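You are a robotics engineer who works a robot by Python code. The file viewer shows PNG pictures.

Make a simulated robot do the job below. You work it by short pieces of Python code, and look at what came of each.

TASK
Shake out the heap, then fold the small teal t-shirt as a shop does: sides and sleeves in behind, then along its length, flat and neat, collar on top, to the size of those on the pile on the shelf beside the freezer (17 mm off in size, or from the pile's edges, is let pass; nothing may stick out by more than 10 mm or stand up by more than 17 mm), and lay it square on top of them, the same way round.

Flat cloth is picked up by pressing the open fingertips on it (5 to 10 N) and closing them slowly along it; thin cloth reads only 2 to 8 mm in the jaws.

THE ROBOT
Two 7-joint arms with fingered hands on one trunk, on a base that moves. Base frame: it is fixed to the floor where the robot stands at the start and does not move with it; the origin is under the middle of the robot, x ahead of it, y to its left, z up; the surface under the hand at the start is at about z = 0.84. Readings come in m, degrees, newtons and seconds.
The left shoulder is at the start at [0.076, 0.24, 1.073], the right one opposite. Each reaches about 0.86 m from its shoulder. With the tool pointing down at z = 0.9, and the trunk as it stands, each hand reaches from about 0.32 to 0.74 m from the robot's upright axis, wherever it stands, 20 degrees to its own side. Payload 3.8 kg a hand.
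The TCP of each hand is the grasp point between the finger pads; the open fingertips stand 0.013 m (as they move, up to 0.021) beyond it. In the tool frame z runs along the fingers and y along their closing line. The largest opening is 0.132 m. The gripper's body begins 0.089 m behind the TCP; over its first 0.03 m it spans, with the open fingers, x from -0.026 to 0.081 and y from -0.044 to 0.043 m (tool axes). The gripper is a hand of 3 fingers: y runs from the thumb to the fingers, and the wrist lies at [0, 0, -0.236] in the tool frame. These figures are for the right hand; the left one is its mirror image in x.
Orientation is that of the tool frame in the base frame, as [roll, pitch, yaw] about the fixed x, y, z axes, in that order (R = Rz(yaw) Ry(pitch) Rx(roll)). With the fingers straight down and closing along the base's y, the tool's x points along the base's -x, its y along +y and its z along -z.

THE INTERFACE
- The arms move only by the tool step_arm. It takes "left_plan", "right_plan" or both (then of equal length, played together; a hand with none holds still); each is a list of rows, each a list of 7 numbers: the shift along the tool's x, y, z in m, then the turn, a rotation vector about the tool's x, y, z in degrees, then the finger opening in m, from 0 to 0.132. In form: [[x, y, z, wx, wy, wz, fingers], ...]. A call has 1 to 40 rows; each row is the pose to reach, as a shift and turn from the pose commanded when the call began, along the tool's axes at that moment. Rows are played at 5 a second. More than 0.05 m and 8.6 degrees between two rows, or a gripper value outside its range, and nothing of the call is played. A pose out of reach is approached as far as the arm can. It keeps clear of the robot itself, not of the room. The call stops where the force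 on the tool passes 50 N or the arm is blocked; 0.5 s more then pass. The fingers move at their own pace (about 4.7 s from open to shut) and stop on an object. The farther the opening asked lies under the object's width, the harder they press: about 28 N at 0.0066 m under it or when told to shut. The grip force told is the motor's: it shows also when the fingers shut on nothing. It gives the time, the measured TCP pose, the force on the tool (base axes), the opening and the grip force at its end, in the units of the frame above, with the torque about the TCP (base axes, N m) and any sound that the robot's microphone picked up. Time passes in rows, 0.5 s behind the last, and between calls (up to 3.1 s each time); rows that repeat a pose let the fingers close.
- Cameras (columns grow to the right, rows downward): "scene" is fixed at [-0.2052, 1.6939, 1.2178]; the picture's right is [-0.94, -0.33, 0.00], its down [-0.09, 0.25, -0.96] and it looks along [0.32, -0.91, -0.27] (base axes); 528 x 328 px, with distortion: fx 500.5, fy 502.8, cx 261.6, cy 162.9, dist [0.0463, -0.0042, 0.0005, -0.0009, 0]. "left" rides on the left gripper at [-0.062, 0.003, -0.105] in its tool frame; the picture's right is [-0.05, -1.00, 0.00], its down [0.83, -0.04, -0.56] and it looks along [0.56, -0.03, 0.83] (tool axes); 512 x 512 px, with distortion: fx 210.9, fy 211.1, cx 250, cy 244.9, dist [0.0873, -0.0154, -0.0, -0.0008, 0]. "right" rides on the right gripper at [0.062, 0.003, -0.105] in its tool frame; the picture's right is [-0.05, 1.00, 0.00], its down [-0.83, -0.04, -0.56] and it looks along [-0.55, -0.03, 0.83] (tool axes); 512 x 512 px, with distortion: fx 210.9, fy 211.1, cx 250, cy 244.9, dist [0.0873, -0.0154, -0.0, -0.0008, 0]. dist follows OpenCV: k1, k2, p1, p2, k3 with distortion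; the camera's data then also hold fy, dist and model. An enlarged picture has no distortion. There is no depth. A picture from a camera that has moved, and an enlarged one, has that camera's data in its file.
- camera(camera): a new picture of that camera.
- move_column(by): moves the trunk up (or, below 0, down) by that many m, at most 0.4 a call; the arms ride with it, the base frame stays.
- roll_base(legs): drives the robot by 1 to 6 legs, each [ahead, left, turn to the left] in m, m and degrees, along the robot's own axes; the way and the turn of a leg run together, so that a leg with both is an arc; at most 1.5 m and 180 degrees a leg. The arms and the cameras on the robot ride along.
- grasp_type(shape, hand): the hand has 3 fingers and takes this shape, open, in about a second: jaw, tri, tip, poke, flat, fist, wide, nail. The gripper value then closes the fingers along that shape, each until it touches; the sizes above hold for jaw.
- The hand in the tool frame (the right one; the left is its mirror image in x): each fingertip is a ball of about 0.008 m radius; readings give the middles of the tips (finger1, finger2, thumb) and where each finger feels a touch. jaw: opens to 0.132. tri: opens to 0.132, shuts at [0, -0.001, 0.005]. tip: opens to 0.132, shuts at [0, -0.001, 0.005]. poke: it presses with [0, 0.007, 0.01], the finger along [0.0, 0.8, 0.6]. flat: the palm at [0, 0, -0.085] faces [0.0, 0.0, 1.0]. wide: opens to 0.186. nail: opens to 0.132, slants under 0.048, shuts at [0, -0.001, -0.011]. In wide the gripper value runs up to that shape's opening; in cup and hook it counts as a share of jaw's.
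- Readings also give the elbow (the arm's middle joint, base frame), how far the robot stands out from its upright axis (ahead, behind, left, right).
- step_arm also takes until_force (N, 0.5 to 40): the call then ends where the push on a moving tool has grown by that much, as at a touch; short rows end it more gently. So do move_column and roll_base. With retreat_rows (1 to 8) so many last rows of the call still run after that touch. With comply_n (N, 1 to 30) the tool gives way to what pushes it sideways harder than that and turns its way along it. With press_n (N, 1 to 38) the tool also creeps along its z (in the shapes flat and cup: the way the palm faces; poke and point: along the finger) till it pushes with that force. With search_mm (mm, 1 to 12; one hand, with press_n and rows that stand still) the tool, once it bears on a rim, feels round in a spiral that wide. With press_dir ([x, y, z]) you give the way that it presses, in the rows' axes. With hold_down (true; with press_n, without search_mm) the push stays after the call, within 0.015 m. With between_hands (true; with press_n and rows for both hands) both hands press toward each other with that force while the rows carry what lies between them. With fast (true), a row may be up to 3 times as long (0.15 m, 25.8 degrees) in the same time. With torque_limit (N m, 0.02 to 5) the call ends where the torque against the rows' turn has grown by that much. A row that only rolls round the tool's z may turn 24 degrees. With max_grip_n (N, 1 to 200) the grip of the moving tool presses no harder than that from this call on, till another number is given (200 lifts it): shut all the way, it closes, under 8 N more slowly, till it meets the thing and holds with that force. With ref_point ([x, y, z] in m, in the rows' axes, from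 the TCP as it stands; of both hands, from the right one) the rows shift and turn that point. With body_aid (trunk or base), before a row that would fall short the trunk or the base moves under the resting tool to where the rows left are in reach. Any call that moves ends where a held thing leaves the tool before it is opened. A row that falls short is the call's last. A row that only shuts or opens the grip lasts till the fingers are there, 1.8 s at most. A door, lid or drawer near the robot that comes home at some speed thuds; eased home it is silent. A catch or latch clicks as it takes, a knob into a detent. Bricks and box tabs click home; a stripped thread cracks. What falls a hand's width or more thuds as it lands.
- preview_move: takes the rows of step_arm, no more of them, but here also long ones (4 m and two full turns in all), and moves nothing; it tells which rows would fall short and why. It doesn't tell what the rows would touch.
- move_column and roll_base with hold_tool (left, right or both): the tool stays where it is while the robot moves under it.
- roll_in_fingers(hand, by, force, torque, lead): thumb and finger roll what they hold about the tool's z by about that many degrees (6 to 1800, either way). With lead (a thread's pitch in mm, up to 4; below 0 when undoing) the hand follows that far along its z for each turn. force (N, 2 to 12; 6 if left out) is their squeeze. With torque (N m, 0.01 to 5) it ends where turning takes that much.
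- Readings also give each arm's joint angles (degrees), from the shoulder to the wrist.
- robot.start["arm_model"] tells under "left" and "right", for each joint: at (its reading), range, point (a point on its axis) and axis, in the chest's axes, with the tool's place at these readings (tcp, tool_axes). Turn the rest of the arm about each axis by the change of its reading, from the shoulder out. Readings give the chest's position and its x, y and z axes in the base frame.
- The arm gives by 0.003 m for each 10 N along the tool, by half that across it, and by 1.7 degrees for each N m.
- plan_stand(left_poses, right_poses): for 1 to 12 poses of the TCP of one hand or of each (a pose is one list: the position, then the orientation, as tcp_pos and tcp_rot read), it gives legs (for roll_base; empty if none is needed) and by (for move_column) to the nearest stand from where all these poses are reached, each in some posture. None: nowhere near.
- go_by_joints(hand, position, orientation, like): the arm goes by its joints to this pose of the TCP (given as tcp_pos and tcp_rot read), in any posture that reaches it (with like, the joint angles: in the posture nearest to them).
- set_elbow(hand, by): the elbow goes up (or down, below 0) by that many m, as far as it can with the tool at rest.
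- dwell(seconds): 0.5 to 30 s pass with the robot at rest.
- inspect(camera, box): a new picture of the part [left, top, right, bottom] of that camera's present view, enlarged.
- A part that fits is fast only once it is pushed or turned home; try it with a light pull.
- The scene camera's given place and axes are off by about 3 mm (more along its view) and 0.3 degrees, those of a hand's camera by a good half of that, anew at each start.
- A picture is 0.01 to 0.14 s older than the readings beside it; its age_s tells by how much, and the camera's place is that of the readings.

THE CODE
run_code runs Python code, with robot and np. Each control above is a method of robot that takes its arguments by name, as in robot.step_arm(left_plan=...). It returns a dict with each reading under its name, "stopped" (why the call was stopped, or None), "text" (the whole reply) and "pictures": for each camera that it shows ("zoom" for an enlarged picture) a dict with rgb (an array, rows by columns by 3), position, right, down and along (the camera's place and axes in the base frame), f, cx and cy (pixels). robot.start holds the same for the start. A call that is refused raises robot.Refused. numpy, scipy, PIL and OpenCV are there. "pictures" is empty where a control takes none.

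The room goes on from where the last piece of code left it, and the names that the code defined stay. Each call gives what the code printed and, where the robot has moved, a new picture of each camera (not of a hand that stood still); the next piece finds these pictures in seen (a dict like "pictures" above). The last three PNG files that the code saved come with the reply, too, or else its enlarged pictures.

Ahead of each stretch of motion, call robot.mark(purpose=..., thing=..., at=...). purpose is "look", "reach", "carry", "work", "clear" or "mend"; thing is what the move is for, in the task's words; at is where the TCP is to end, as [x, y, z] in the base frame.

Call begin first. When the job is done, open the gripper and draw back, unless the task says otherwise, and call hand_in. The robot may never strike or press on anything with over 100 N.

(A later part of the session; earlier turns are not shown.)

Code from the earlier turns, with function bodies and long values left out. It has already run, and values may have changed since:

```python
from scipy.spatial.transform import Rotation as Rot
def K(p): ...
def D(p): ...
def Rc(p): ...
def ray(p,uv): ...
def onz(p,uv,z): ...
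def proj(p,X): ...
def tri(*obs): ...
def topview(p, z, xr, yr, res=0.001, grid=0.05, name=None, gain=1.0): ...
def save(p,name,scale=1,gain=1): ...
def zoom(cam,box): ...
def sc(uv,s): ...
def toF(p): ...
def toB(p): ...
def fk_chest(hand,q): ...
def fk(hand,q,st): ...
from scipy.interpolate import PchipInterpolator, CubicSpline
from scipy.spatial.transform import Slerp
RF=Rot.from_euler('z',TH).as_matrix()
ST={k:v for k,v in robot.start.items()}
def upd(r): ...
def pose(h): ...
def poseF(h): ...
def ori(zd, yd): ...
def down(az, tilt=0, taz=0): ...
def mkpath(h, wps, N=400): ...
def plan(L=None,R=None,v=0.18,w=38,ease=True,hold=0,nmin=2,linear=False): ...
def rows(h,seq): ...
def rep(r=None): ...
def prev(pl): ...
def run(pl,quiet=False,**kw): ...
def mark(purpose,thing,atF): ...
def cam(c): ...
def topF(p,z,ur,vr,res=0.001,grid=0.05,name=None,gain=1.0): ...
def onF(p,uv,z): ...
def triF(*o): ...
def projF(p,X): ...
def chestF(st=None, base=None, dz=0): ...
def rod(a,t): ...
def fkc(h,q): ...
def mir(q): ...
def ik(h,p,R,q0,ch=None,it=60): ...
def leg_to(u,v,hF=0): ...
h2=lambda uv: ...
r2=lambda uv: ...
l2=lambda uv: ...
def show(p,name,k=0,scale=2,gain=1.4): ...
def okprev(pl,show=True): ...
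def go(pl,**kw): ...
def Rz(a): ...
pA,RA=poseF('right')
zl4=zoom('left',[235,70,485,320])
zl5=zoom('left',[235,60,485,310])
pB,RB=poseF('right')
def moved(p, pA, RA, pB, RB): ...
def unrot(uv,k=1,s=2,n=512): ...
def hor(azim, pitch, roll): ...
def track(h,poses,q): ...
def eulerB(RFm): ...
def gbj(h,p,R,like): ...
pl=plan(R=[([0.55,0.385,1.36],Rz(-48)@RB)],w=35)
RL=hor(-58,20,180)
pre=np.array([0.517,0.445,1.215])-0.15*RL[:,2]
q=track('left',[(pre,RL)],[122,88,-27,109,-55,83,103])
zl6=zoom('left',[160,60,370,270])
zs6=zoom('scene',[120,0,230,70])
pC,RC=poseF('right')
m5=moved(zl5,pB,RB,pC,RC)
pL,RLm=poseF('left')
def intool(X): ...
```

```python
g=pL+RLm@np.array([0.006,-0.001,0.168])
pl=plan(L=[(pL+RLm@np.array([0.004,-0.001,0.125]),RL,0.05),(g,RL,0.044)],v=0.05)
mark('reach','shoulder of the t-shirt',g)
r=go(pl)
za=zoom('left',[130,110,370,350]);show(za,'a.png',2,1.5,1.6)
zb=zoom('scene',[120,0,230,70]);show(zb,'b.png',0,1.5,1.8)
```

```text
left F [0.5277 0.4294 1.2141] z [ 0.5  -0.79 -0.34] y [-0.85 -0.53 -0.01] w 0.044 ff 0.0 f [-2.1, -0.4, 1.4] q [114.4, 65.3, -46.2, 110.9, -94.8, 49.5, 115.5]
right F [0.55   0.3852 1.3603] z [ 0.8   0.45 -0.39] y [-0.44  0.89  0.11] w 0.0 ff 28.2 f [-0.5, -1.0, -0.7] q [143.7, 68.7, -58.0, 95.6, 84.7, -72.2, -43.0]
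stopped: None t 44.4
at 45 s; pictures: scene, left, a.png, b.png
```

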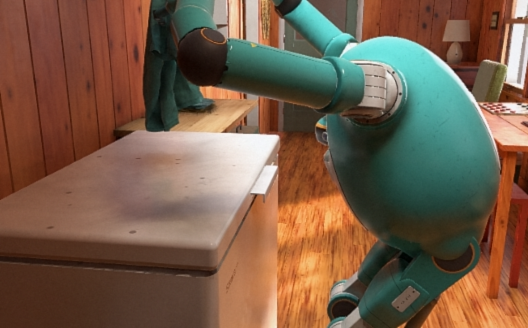

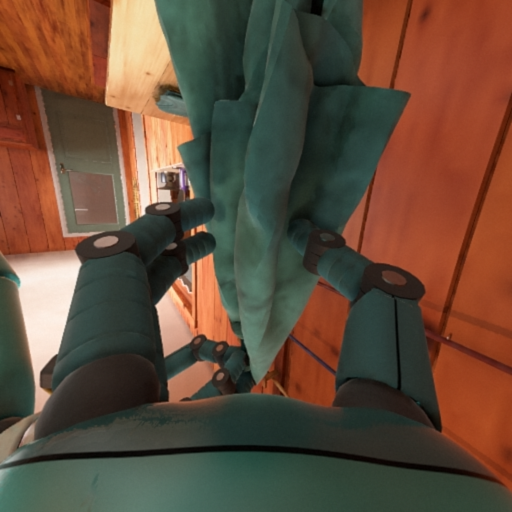

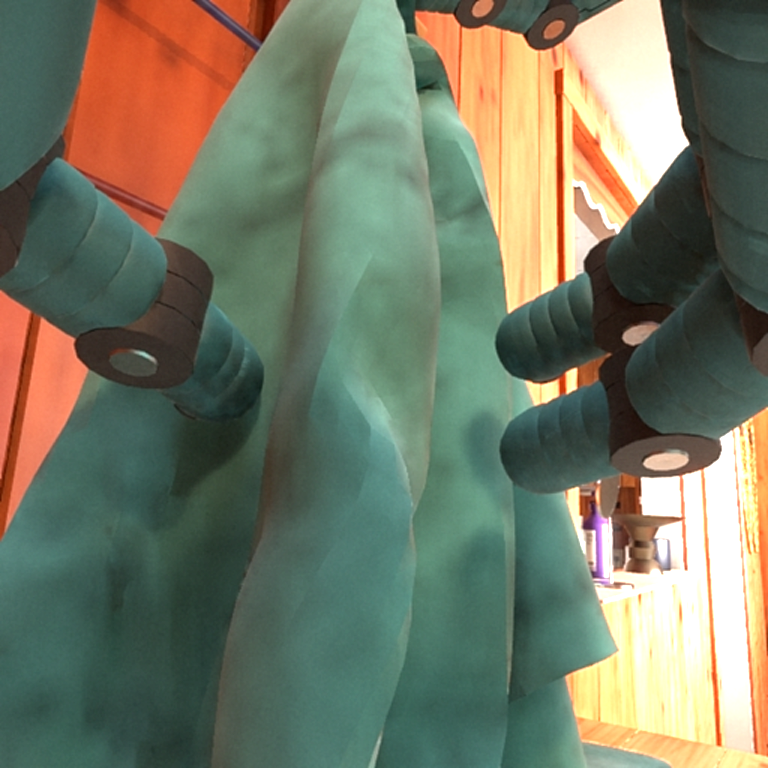

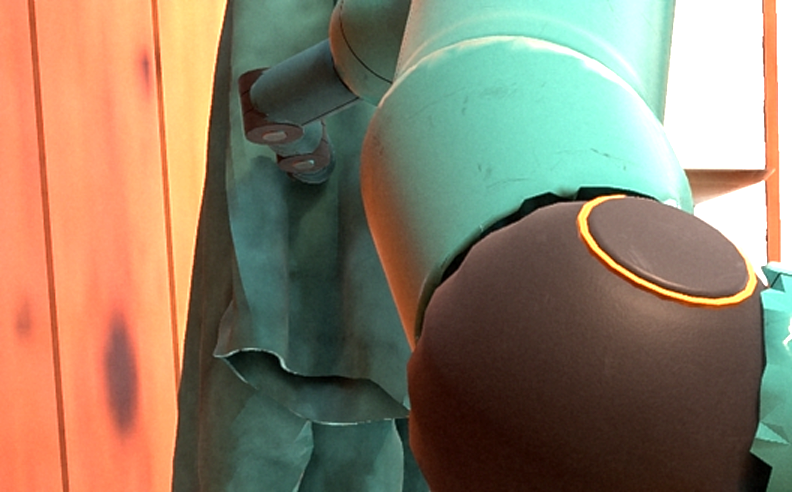

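```python
pL2,RL2=poseF('left')
X,e=triF((zl6,unrot((597,572),2)),(za,unrot((387,418),2,1.5)));print(RL2.T@(X-pL2),e)
X,e=triF((zl6,unrot((583,424),2)),(za,unrot((370,257),2,1.5)));print(RL2.T@(X-pL2),e)
g2=g+RL[:,2]*0.003
pl=plan(L=[(g2,RL,0.0)],v=0.01,nmin=6,hold=4)
mark('reach','shoulder of the t-shirt',g2)
r=run(pl)
za=zoom('left',[130,110,370,350]);show(za,'a.png',2,1.5,1.6)
```

```text
[-0.0174  0.0016 -0.019 ] [0.0015, 0.0015]
[ 0.0197 -0.0035 -0.009 ] [0.0013, 0.0013]
left F [0.5292 0.4276 1.2144] z [ 0.49 -0.8  -0.34] y [-0.85 -0.53  0.  ] w 0.0074 ff 27.8 f [-2.2, -0.1, 1.7] q [114.4, 64.8, -46.1, 110.1, -93.8, 49.5, 114.5]
right F [0.5501 0.385  1.3602] z [ 0.8   0.45 -0.39] y [-0.44  0.89  0.11] w 0.0 ff 27.9 f [-0.4, -0.8, -1.0] q [143.7, 68.7, -58.0, 95.6, 84.7, -72.2, -43.0]
stopped: None t 47.4
at 48 s; pictures: scene, left, a.png
```

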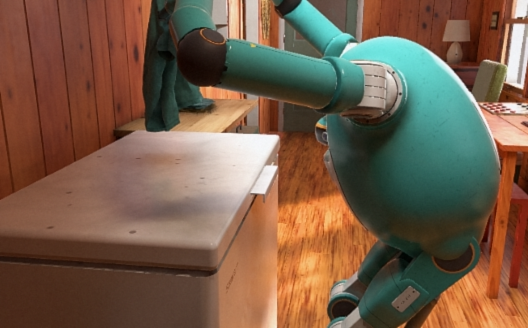

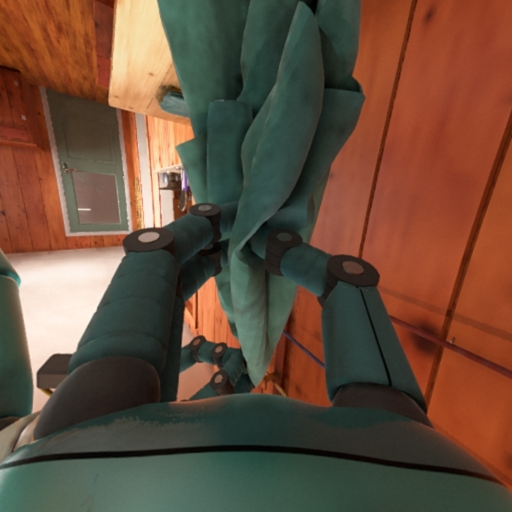

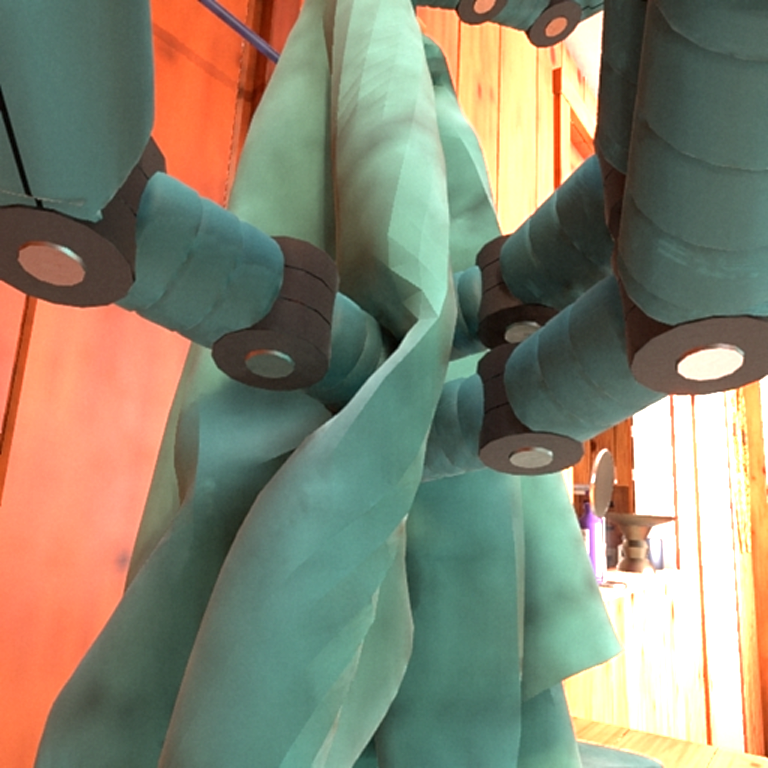

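```python
pl=plan(L=[([0.515,0.48,1.28],hor(-56,22,180)),([0.51,0.52,1.37],hor(-55,25,180))],
        R=[([0.545,0.385,1.345],None),([0.535,0.385,1.33],None)],v=0.12)
mark('work','shake out the heap: hand the t-shirt over by its shoulder',[0.51,0.52,1.37])
r=go(pl)
za=zoom('left',[100,0,400,300]);show(za,'a.png',2,2,1.5)
zb=zoom('right',[100,0,440,340]);show(zb,'b.png',2,2,1.5)
```

```text
left F [0.5099 0.5203 1.3688] z [ 0.52 -0.74 -0.42] y [-0.82 -0.57  0.  ] w 0.0056 ff 27.6 f [-1.9, -0.6, 0.9] q [132.9, 67.9, -40.8, 87.8, -74.5, 74.3, 101.4]
right F [0.5356 0.3846 1.3294] z [ 0.8   0.45 -0.39] y [-0.44  0.89  0.11] w 0.0 ff 27.9 f [-0.3, -0.8, -0.3] q [141.6, 72.3, -58.8, 104.3, 83.3, -70.1, -37.5]
stopped: None t 50.1
at 51 s; pictures: scene, right, left, a.png, b.png
```

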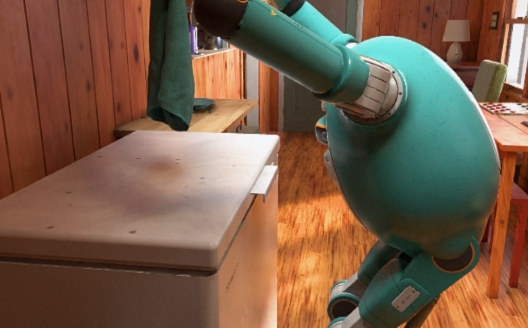

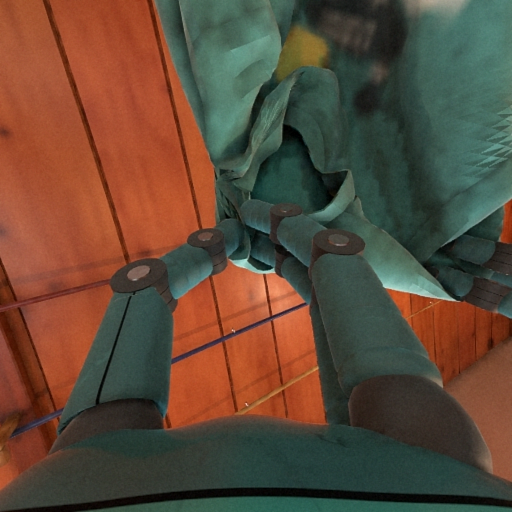

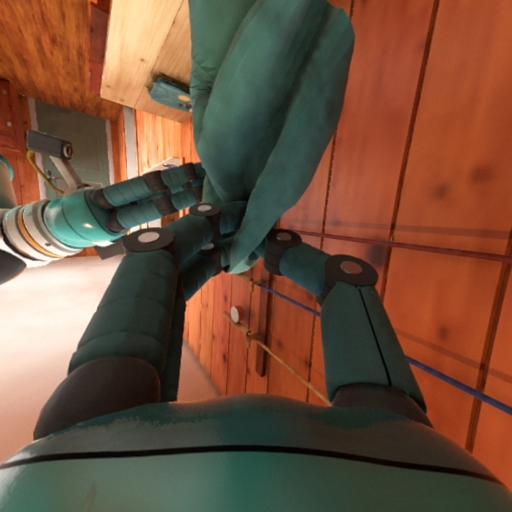

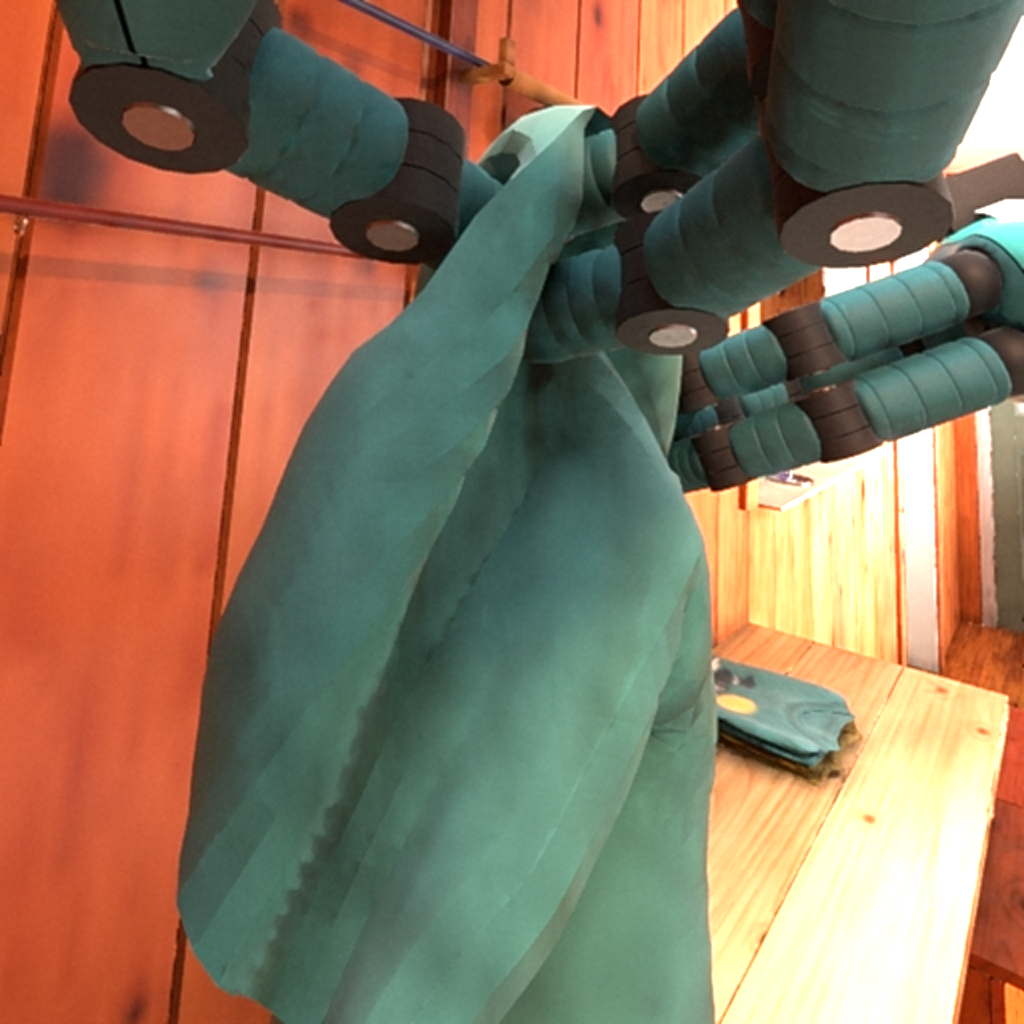

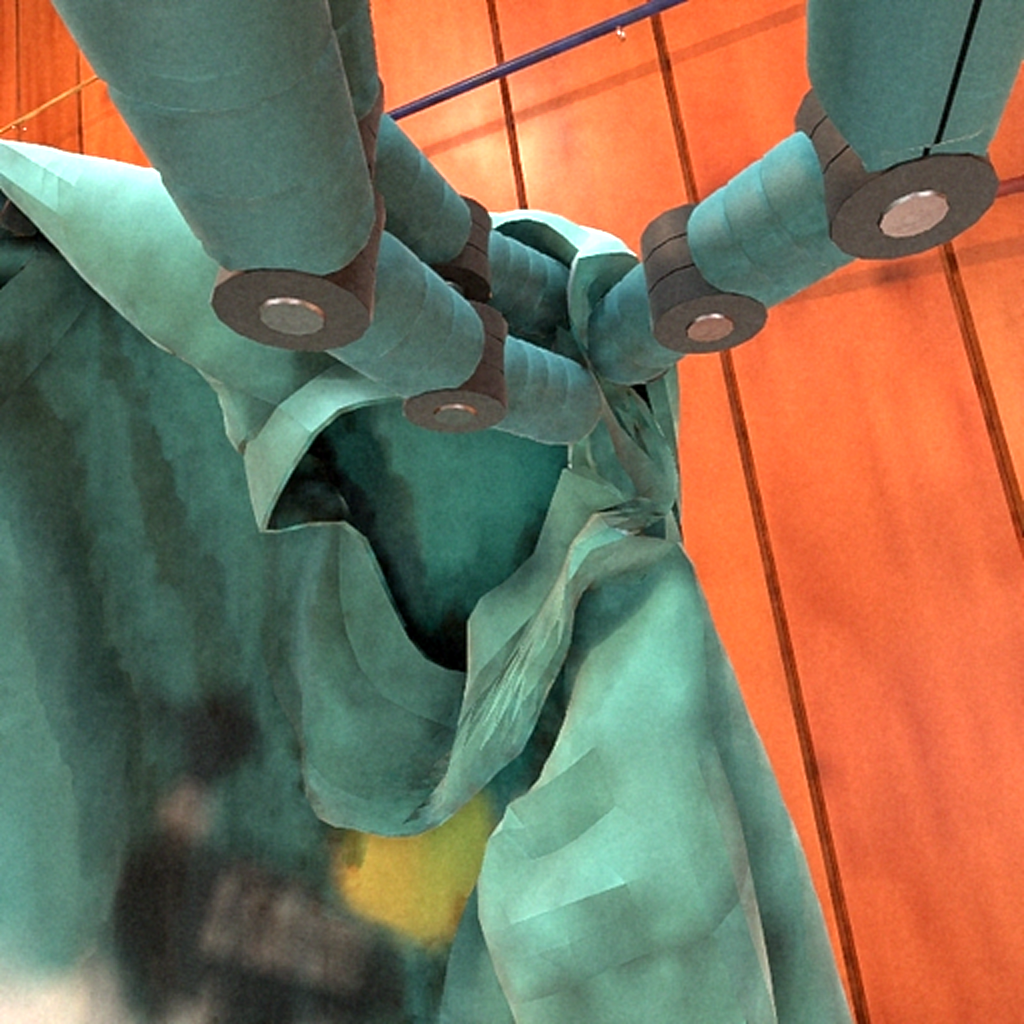

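```python
pL,RLm=poseF('left');pR,RRm=poseF('right')
RLn=hor(-50,15,180)
preL=np.array([0.53,0.40,1.185])-0.15*RLn[:,2]
plL=[(pL+[0,-0.005,-0.01],RLm,0.045),(pL-0.07*RLm[:,2]+[0,0,-0.06],RLm,0.05),(preL,RLn,0.05)]
for tl,z in((35,1.31),(42,1.32),(48,1.33)):
    plR=[(pR,RRm),(pR+[0.005,0,0],RRm),([0.56,0.37,z],down(50,tl,35))]
    pl=plan(L=plL,R=plR,v=0.1,w=30)
    print(tl,okprev(pl))
    track('right',[([0.56,0.37,z],down(50,tl,35))],ST['right_joint angles'])
```

```text
18 rows: ['every row is in reach']
35 True
right [0.56 0.37 1.31] [150.  55. -65.  64. 103. -97.   1.] 0.0 0.0 [0.3  0.13 1.3 ]
18 rows: ['every row is in reach']
42 True
right [0.56 0.37 1.32] [146.  58. -59.  71. 100. -93.   4.] 0.0 0.0 [0.3  0.11 1.29]
18 rows: ['every row is in reach']
48 True
right [0.56 0.37 1.33] [144.  61. -55.  77.  97. -89.   7.] 0.0 0.0 [0.3  0.09 1.28]
at 53 s; pictures: scene
```

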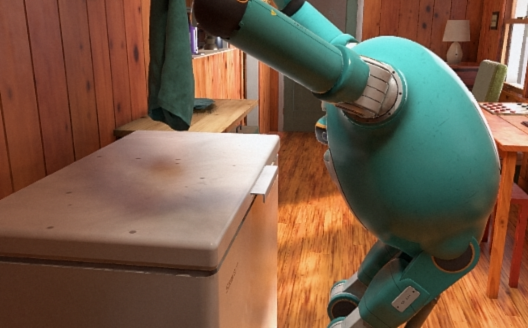

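```python
def plan(L=None,R=None,v=0.18,w=38,ease=True,hold=0,nmin=2,linear=False,dur=None,maxstep=0.049):
    hs={h:mkpath(h,x) for h,x in(('left',L),('right',R)) if x is not None}
    n=len(list(hs.values())[0][0])
    seg=np.full(n-1,1e-3)
    vv=np.broadcast_to(v,(n-1,))
    for h,(P,Rs,G) in hs.items():
        assert len(P)==n
        for i in range(n-1):
            seg[i]=max(seg[i],np.linalg.norm(P[i+1]-P[i])/vv[i],np.degrees(Rot.from_matrix(Rs[i].T@Rs[i+1]).magnitude())/w,abs(G[i+1]-G[i])/0.03,dur[i] if dur else 0)
    T=np.r_[0,np.cumsum(seg)]
    nr=max(nmin,int(np.ceil(T[-1]*5))+(2 if ease else 0))
    while True:
        tt=np.arange(1,nr+1)/nr
        if ease:
            a=min(0.5,2.0/nr);vm=1/(1-a)
            ss=np.where(tt<a,0.5*vm*tt**2/a,np.where(tt>1-a,1-0.5*vm*(1-tt)**2/a,vm*(tt-a/2)))
        else: ss=tt
        ss=np.clip(ss*T[-1],0,T[-1])
        out={};ok=True
        for h,(P,Rs,G) in hs.items():
            pp=np.array([np.interp(ss,T,P[:,k]) for k in range(3)]).T if (linear or n==2) else PchipInterpolator(T,P)(ss)
            rr=Slerp(T,Rot.from_matrix(np.array(Rs)))(ss);gg=np.interp(ss,T,G)
            out[h]=[(pp[i],rr[i].as_matrix(),float(gg[i])) for i in range(nr)]
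            out[h]+= [out[h][-1]]*hold
            st=np.linalg.norm(np.diff(np.vstack([P[0],pp]),axis=0),axis=1).max()
            if st>maxstep: ok=False
        if ok: return out
        nr+=1
plL=[(pL+[0,-0.01,-0.025],RLm,0.04),(pL-0.07*RLm[:,2]+[0,0,-0.08],RLm,0.05),(preL,RLn,0.05)]
plR=[(pR,RRm),(pR+[0.005,0,0],RRm),([0.56,0.37,1.33],down(48,40,35))]
pl=plan(L=plL,R=plR,v=0.1,w=30)
mark('reach','other shoulder of the t-shirt',preL)
r=go(pl)
```

```text
left F [0.4374 0.5105 1.2244] z [ 0.62 -0.74 -0.25] y [-0.76 -0.65  0.  ] w 0.0485 ff 0.0 f [-2.8, -0.4, 1.7] q [110.7, 88.6, -38.0, 135.1, -98.1, 45.8, 137.0]
right F [0.5598 0.3702 1.3303] z [ 0.53  0.36 -0.77] y [0.48 0.62 0.62] w 0.0 ff 27.7 f [0.2, -0.8, -0.8] q [149.6, 55.9, -61.9, 65.1, 100.8, -95.3, 3.2]
stopped: None t 58.9
at 59 s; pictures: scene, right, left
```

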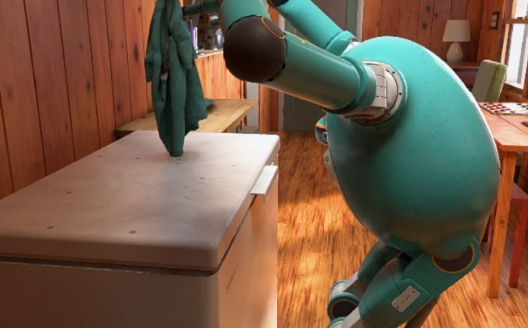

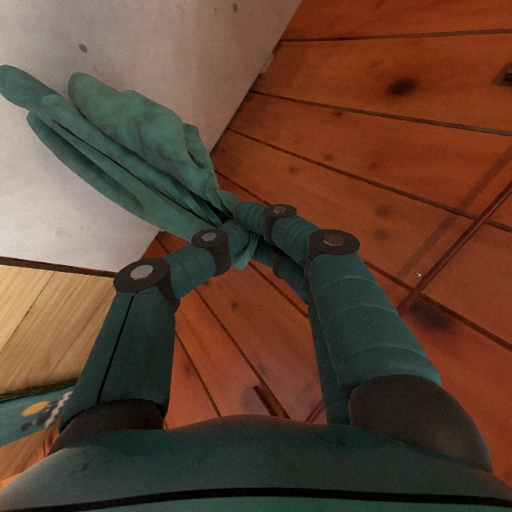

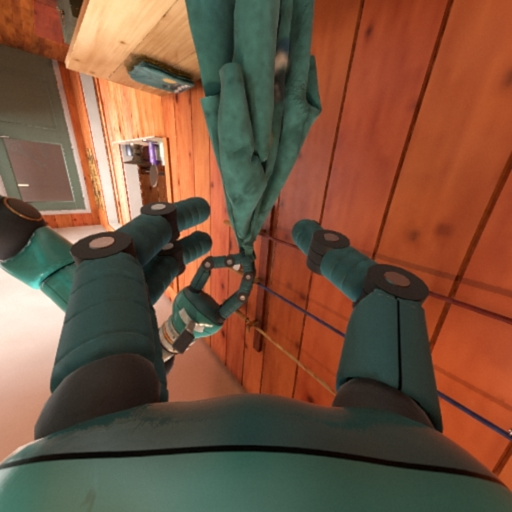

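```python
zl7=zoom('left',[130,20,400,290]);show(zl7,'a.png',2,2,1.6)
zs7=zoom('scene',[110,0,250,90]);show(zs7,'b.png',0,2,1.8)
zr7=zoom('right',[60,0,400,340]);show(zr7,'c.png',2,2,1.5)
```

```text
at 61 s; pictures: a.png, b.png, c.png
```

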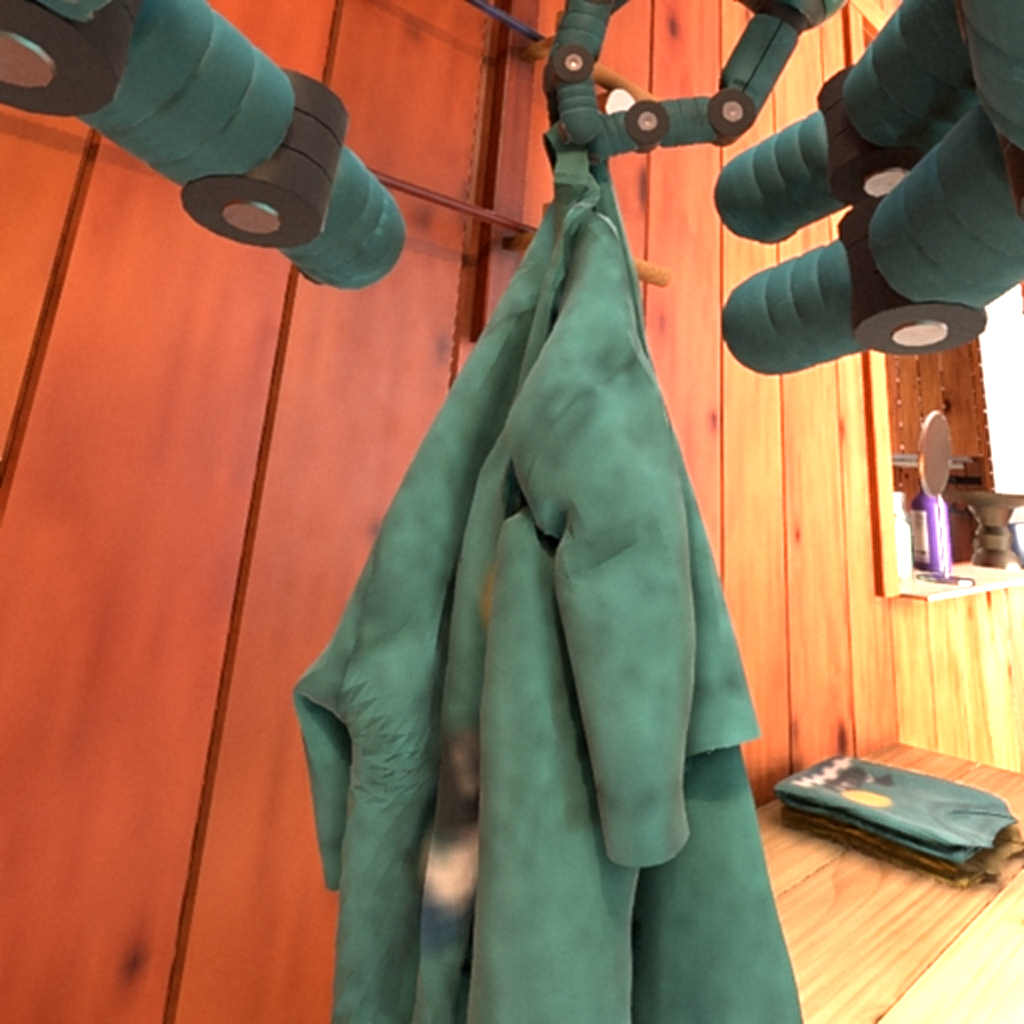

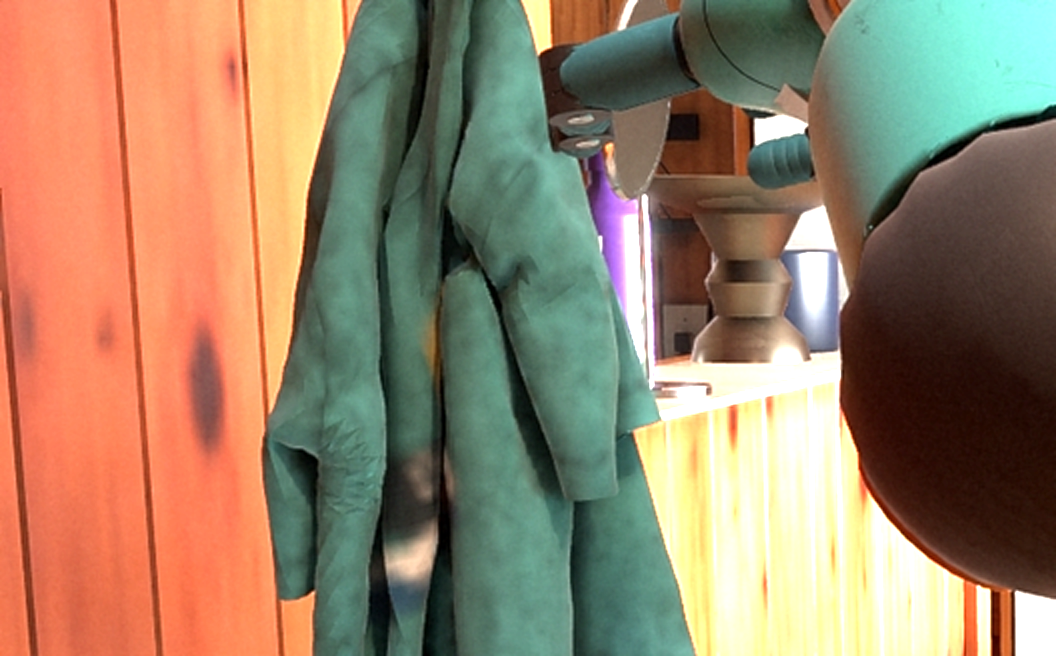

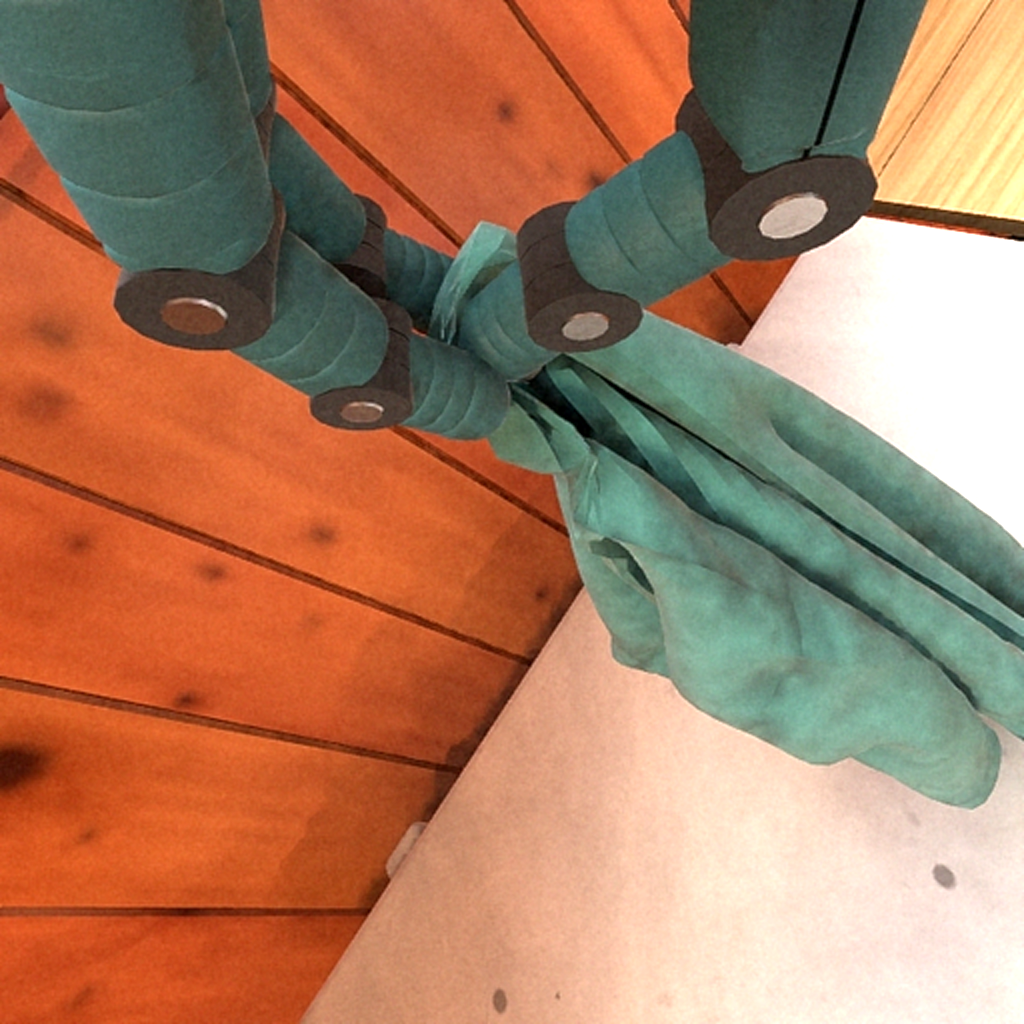

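```python
za=zoom('left',[190,115,280,205]);show(za,'a.png',2,2,1.8)
zb=zoom('left',[185,55,275,145]);show(zb,'b.png',2,2,1.8)
zc=zoom('right',[60,60,240,240]);show(zc,'c.png',2,2,1.7)
```

```text
at 61 s; pictures: a.png, b.png, c.png
```

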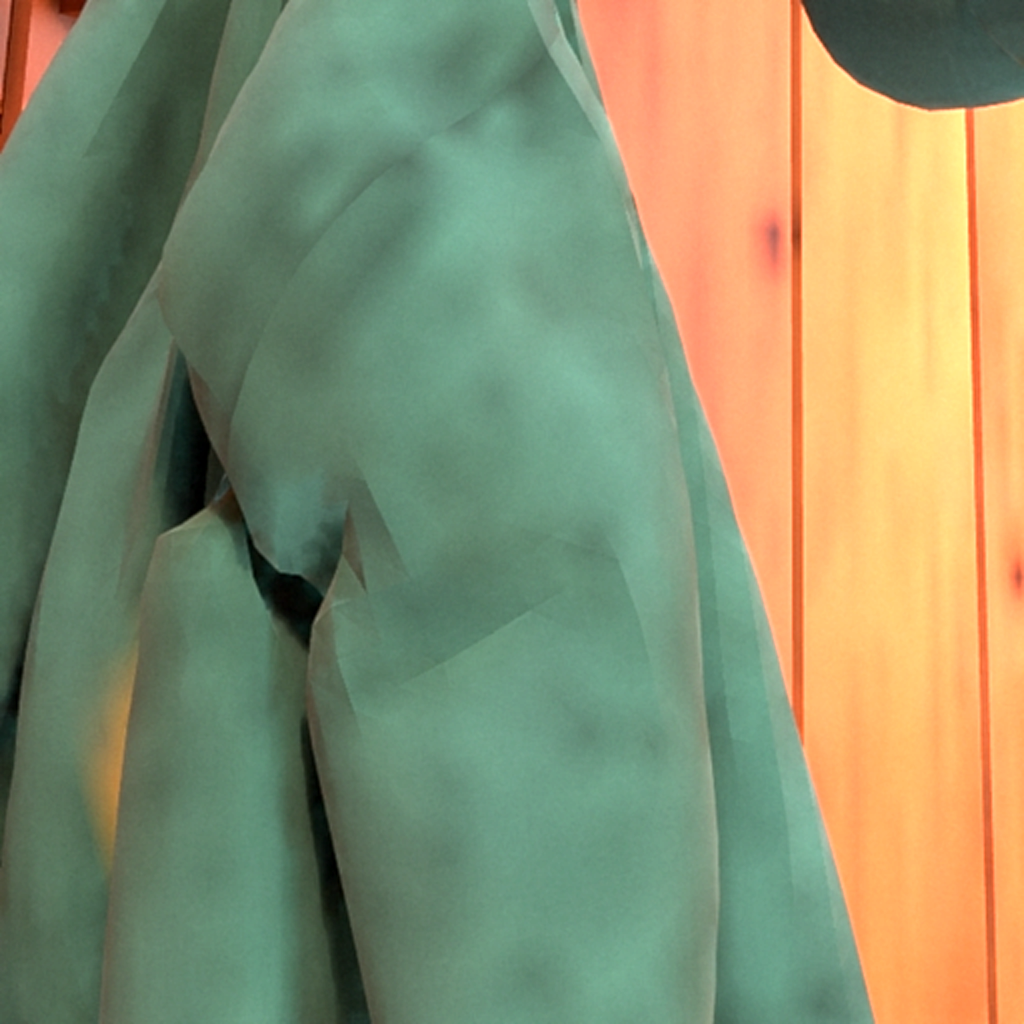

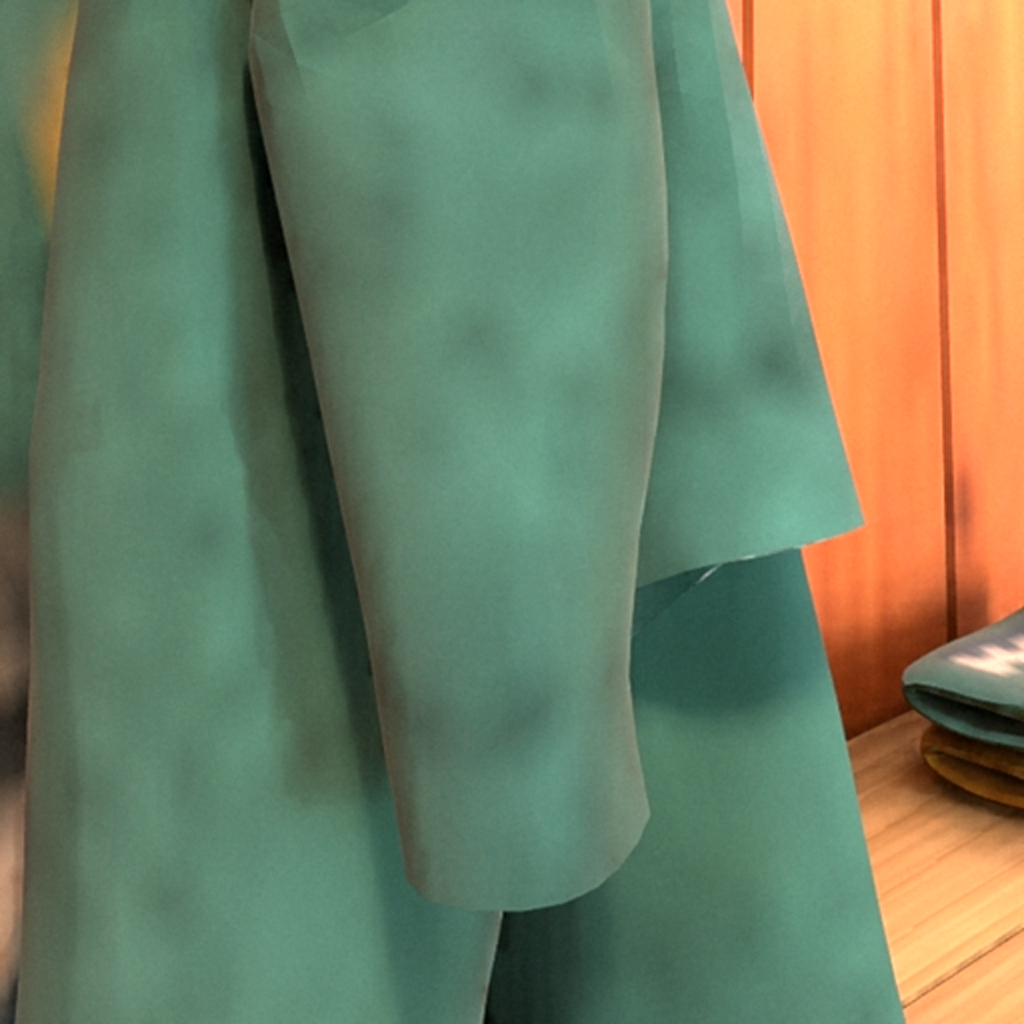

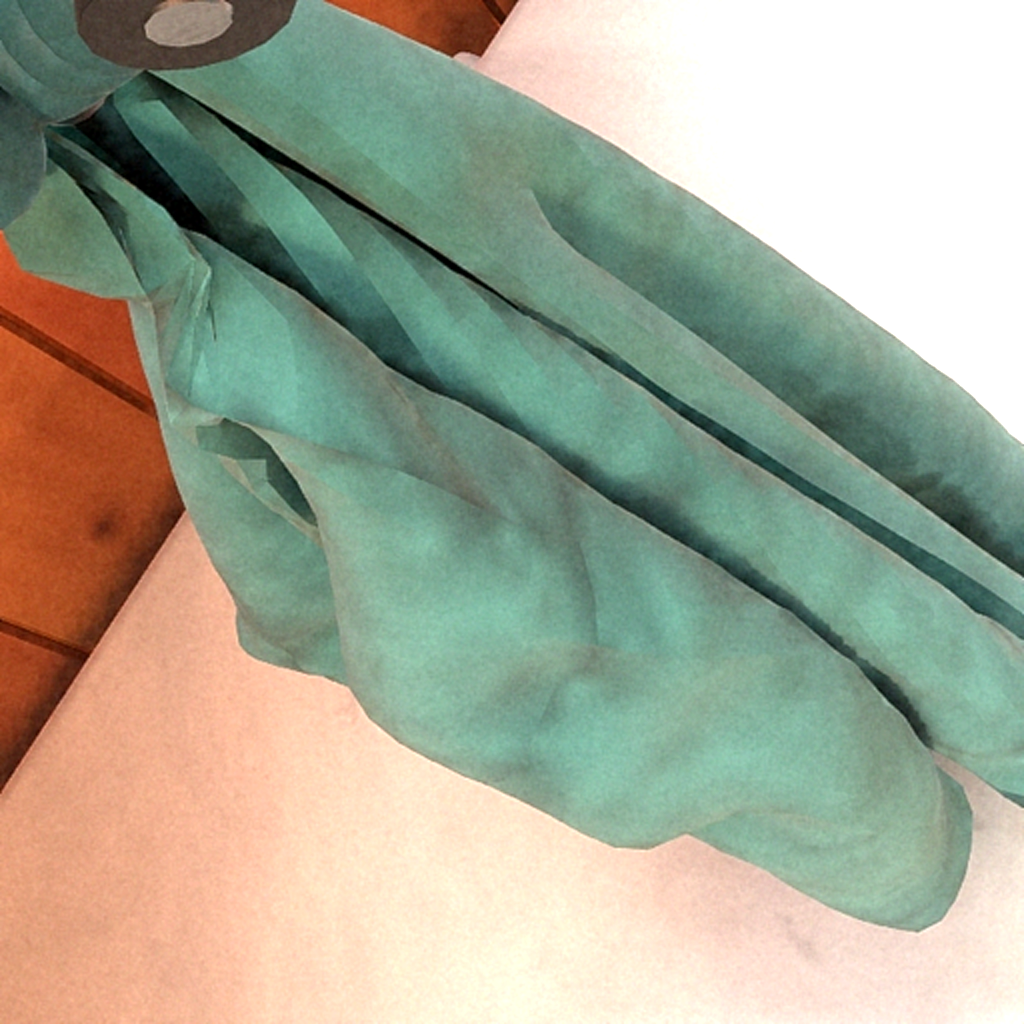

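```python
pL,RLm=poseF('left');pR,RRm=poseF('right')
def intool(X): return RLm.T@(X-pL)
L7=lambda uv:(zl7,unrot(uv,2));S7=lambda uv:(zs7,sc(uv,2));R7=lambda uv:(zr7,unrot(uv,2))
for nm,o in [('buckle',[L7((568,512)),S7((520,265))]),
             ('sleeve left top',[L7((556,560)),S7((503,292))]),
             ('bulge left',[L7((505,430)),S7((450,198))]),
             ('body tube top',[L7((505,520)),S7((447,277))]),
             ('cuff bottom',[L7((645,866)),S7((588,500))]),
             ('cuff far corner',[L7((759,736)),S7((660,421))]),
             ('A kink',[L7((294,692)),S7((267,432))]),
             ('A cuff',[L7((330,888)),S7((283,598))]),
             ('right edge',[L7((690,560)),S7((607,290))]),
             ('neck',[L7((590,205)),R7((585,462))]),
             ]:
    X,e=triF(*o);print(nm,X,e,intool(X),'d grip',np.linalg.norm(X-pR).round(3))
```

```text
buckle [0.5322 0.3987 1.1821] [0.0017, 0.0017] [-0.0038 -0.0003  0.1525] d grip 0.153
sleeve left top [0.5396 0.3953 1.1704] [0.0039, 0.0039] [-0.0132 -0.0038  0.1626] d grip 0.163
bulge left [0.5556 0.4038 1.205 ] [0.0019, 0.0019] [ 0.0213 -0.0214  0.1575] d grip 0.13
body tube top [0.5604 0.3965 1.1777] [0.0016, 0.0016] [-0.0028 -0.0204  0.1728] d grip 0.155
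cuff bottom [0.5128 0.3859 1.0983] [0.0024, 0.0024] [-0.0856  0.0224  0.1711] d grip 0.237
cuff far corner [0.4935 0.3584 1.1259] [0.0012, 0.0012] [-0.0568  0.055   0.1724] d grip 0.215
A kink [0.6192 0.4267 1.1237] [0.0025, 0.0025] [-0.0511 -0.085   0.2009] d grip 0.222
A cuff [0.6287 0.3967 1.0618] [0.002, 0.002] [-0.1036 -0.0732  0.2447] d grip 0.278
right edge [0.5086 0.3701 1.1715] [0.0028, 0.0028] [-0.0124  0.0361  0.1617] d grip 0.167
neck [0.5522 0.3734 1.2871] [0.0014, 0.0014] [0.106  0.0012 0.157 ] d grip 0.044
at 61 s; pictures: none, as the robot has not moved
```

```python
g=pL+RLm@np.array([-0.014,0.014,0.162])
pl=plan(L=[(pL+RLm@np.array([-0.013,0.013,0.11]),RLn,0.05),(g,RLn,0.05)],v=[0.09,0.05])
mark('reach','other shoulder of the t-shirt',g)
r=go(pl)
za=zoom('left',[130,110,370,350]);show(za,'a.png',2,2,1.6)
```

```text
left F [0.5253 0.385  1.1694] z [ 0.62 -0.74 -0.26] y [-0.77 -0.64 -0.  ] w 0.0485 ff 0.0 f [-2.6, -0.8, 1.7] q [112.4, 58.4, -51.8, 120.0, -126.2, 51.5, 143.6]
right F [0.5598 0.3702 1.3304] z [ 0.53  0.36 -0.77] y [0.48 0.62 0.62] w 0.0 ff 28.7 f [-0.5, -1.0, -1.0] q [149.8, 55.9, -61.9, 65.0, 100.8, -95.4, 3.1]
stopped: None t 63.9
at 64 s; pictures: scene, left, a.png
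```

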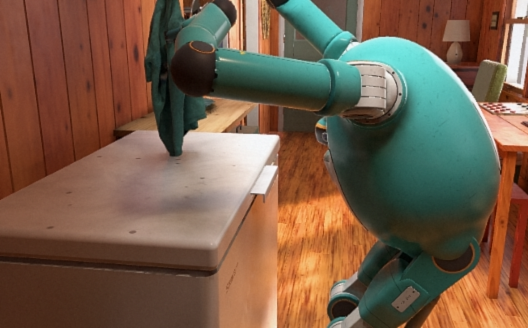

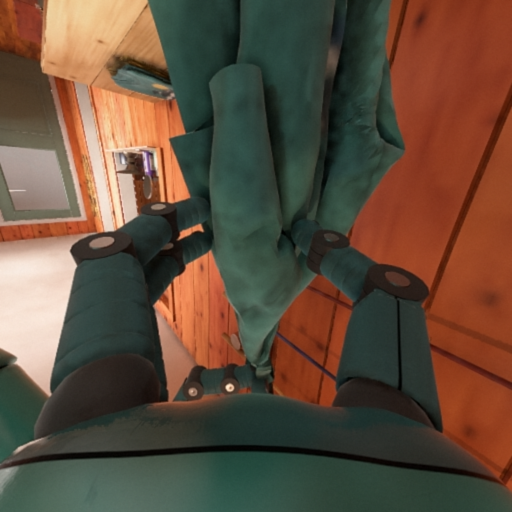

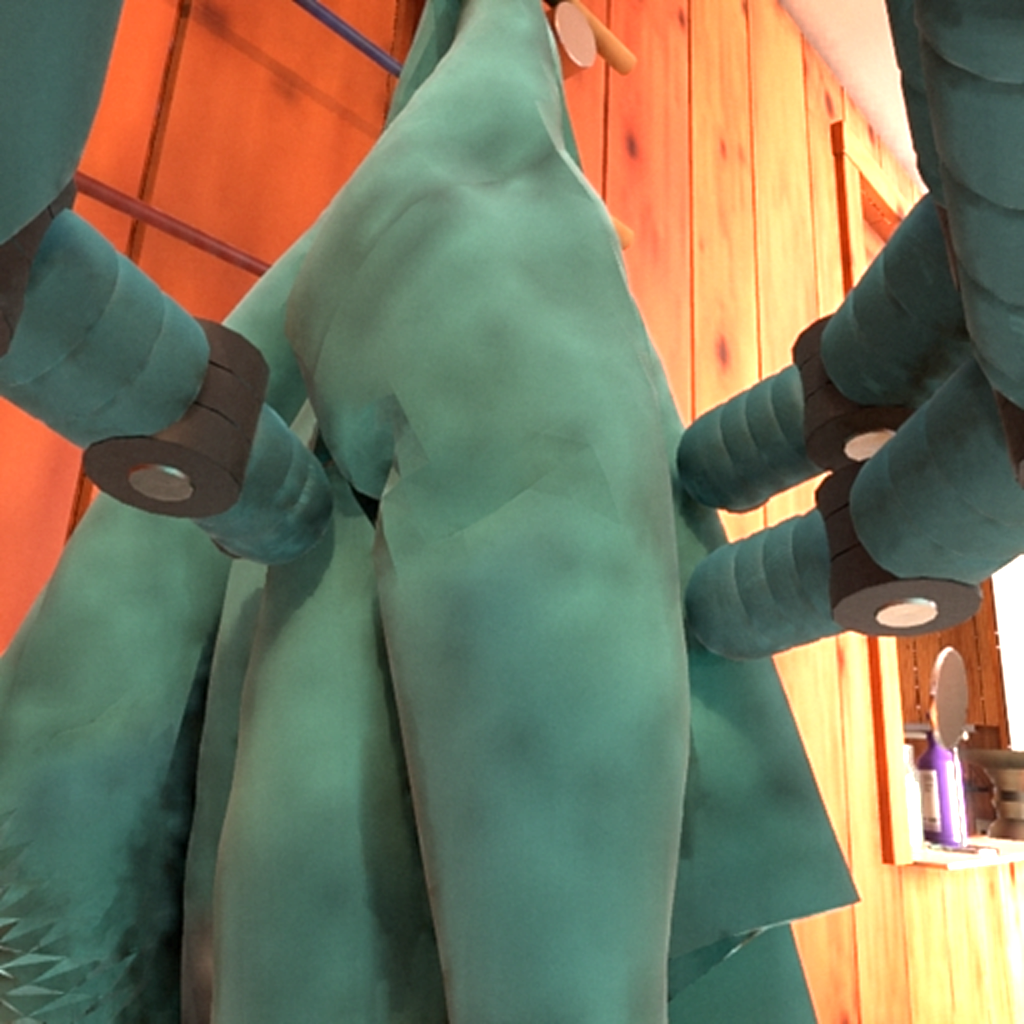

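```python
g2=g+RLn@np.array([0.002,-0.004,0.002])
pl=plan(L=[(g2,RLn,0.0)],v=0.01,hold=3)
mark('reach','other shoulder of the t-shirt',g2)
r=run(pl)
za=zoom('left',[130,110,370,350]);show(za,'a.png',2,2,1.6)
```

```text
left F [0.5294 0.3846 1.1712] z [ 0.62 -0.74 -0.26] y [-0.77 -0.64 -0.  ] w 0.007 ff 28.0 f [-2.7, -0.5, 1.5] q [112.5, 58.2, -51.8, 119.0, -125.7, 51.1, 142.7]
right F [0.5598 0.3702 1.3302] z [ 0.53  0.36 -0.77] y [0.48 0.62 0.62] w 0.0 ff 29.0 f [-0.5, -0.7, -0.6] q [149.8, 55.9, -61.9, 65.0, 100.8, -95.3, 3.1]
stopped: None t 68.0
at 68 s; pictures: scene, left, a.png
```

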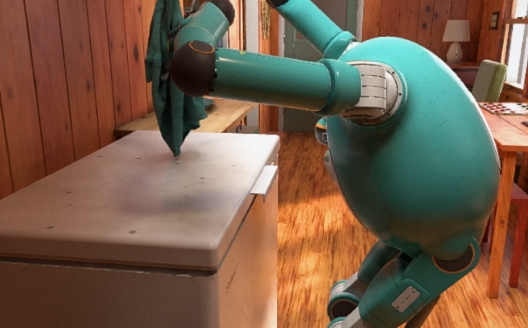

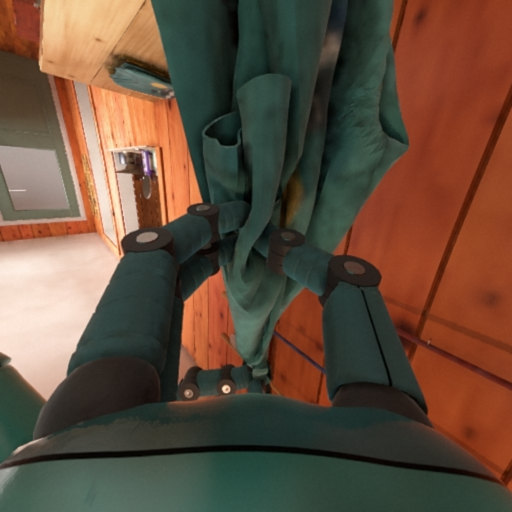

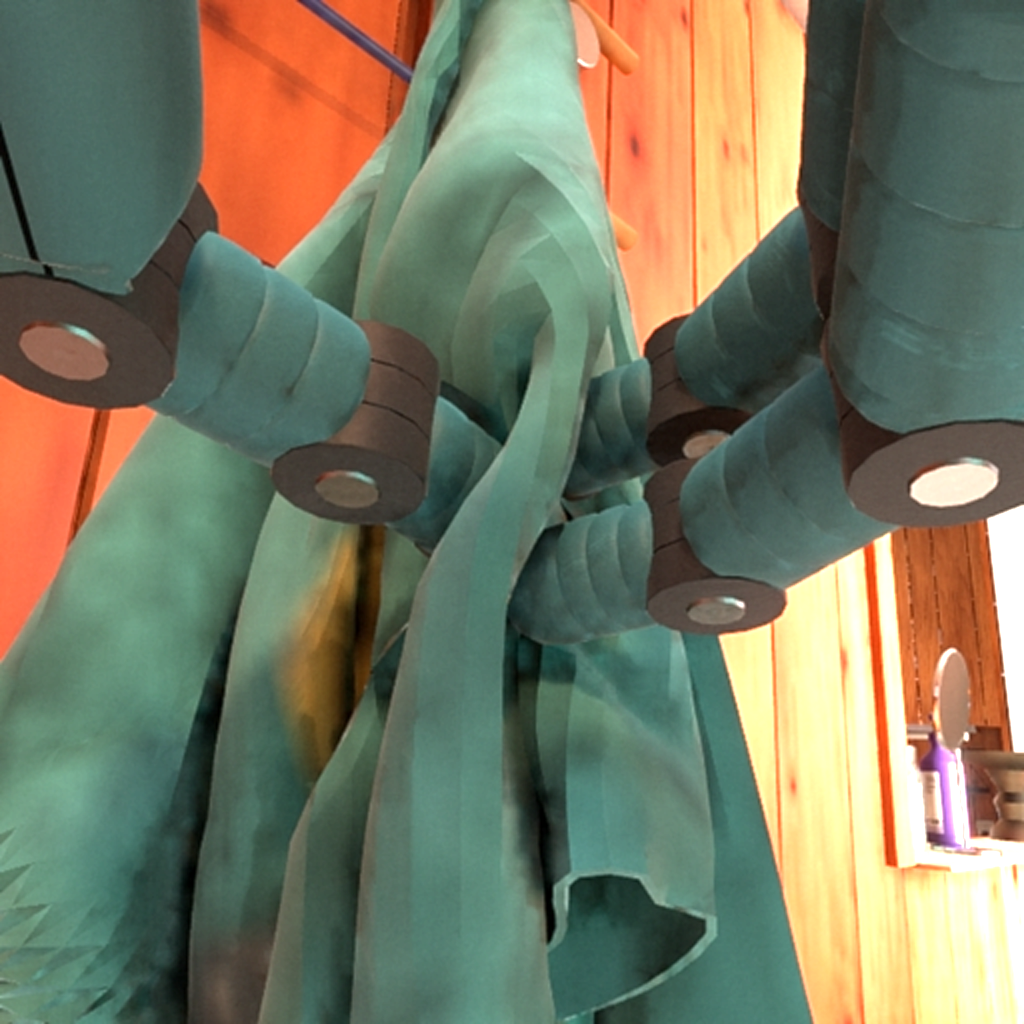

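```python
pl=plan(L=[([0.51,0.46,1.24],hor(-55,20,180)),([0.51,0.52,1.37],hor(-62,28,180))],
        R=[([0.555,0.37,1.325],None),([0.54,0.37,1.32],down(75,50,35))],v=0.12)
mark('work','shake out the heap: hand the t-shirt over by its shoulder',[0.51,0.52,1.37])
r=go(pl)
za=zoom('left',[100,0,400,300]);show(za,'a.png',2,2,1.5)
zb=zoom('right',[60,0,440,380]);show(zb,'b.png',2,2,1.5)
```

```text
left F [0.511  0.5185 1.3689] z [ 0.41 -0.78 -0.48] y [-0.88 -0.47  0.  ] w 0.0063 ff 28.3 f [-0.8, -3.2, -1.5] q [134.4, 64.8, -41.0, 79.4, -68.4, 79.3, 91.4]
right F [0.5388 0.3719 1.3213] z [ 0.63  0.45 -0.64] y [0.03 0.8  0.59] w 0.0 ff 28.3 f [-1.6, 2.5, 2.7] q [144.2, 66.0, -58.0, 85.8, 99.0, -84.0, -13.5]
stopped: None t 71.2
at 72 s; pictures: scene, right, left, a.png, b.png
```

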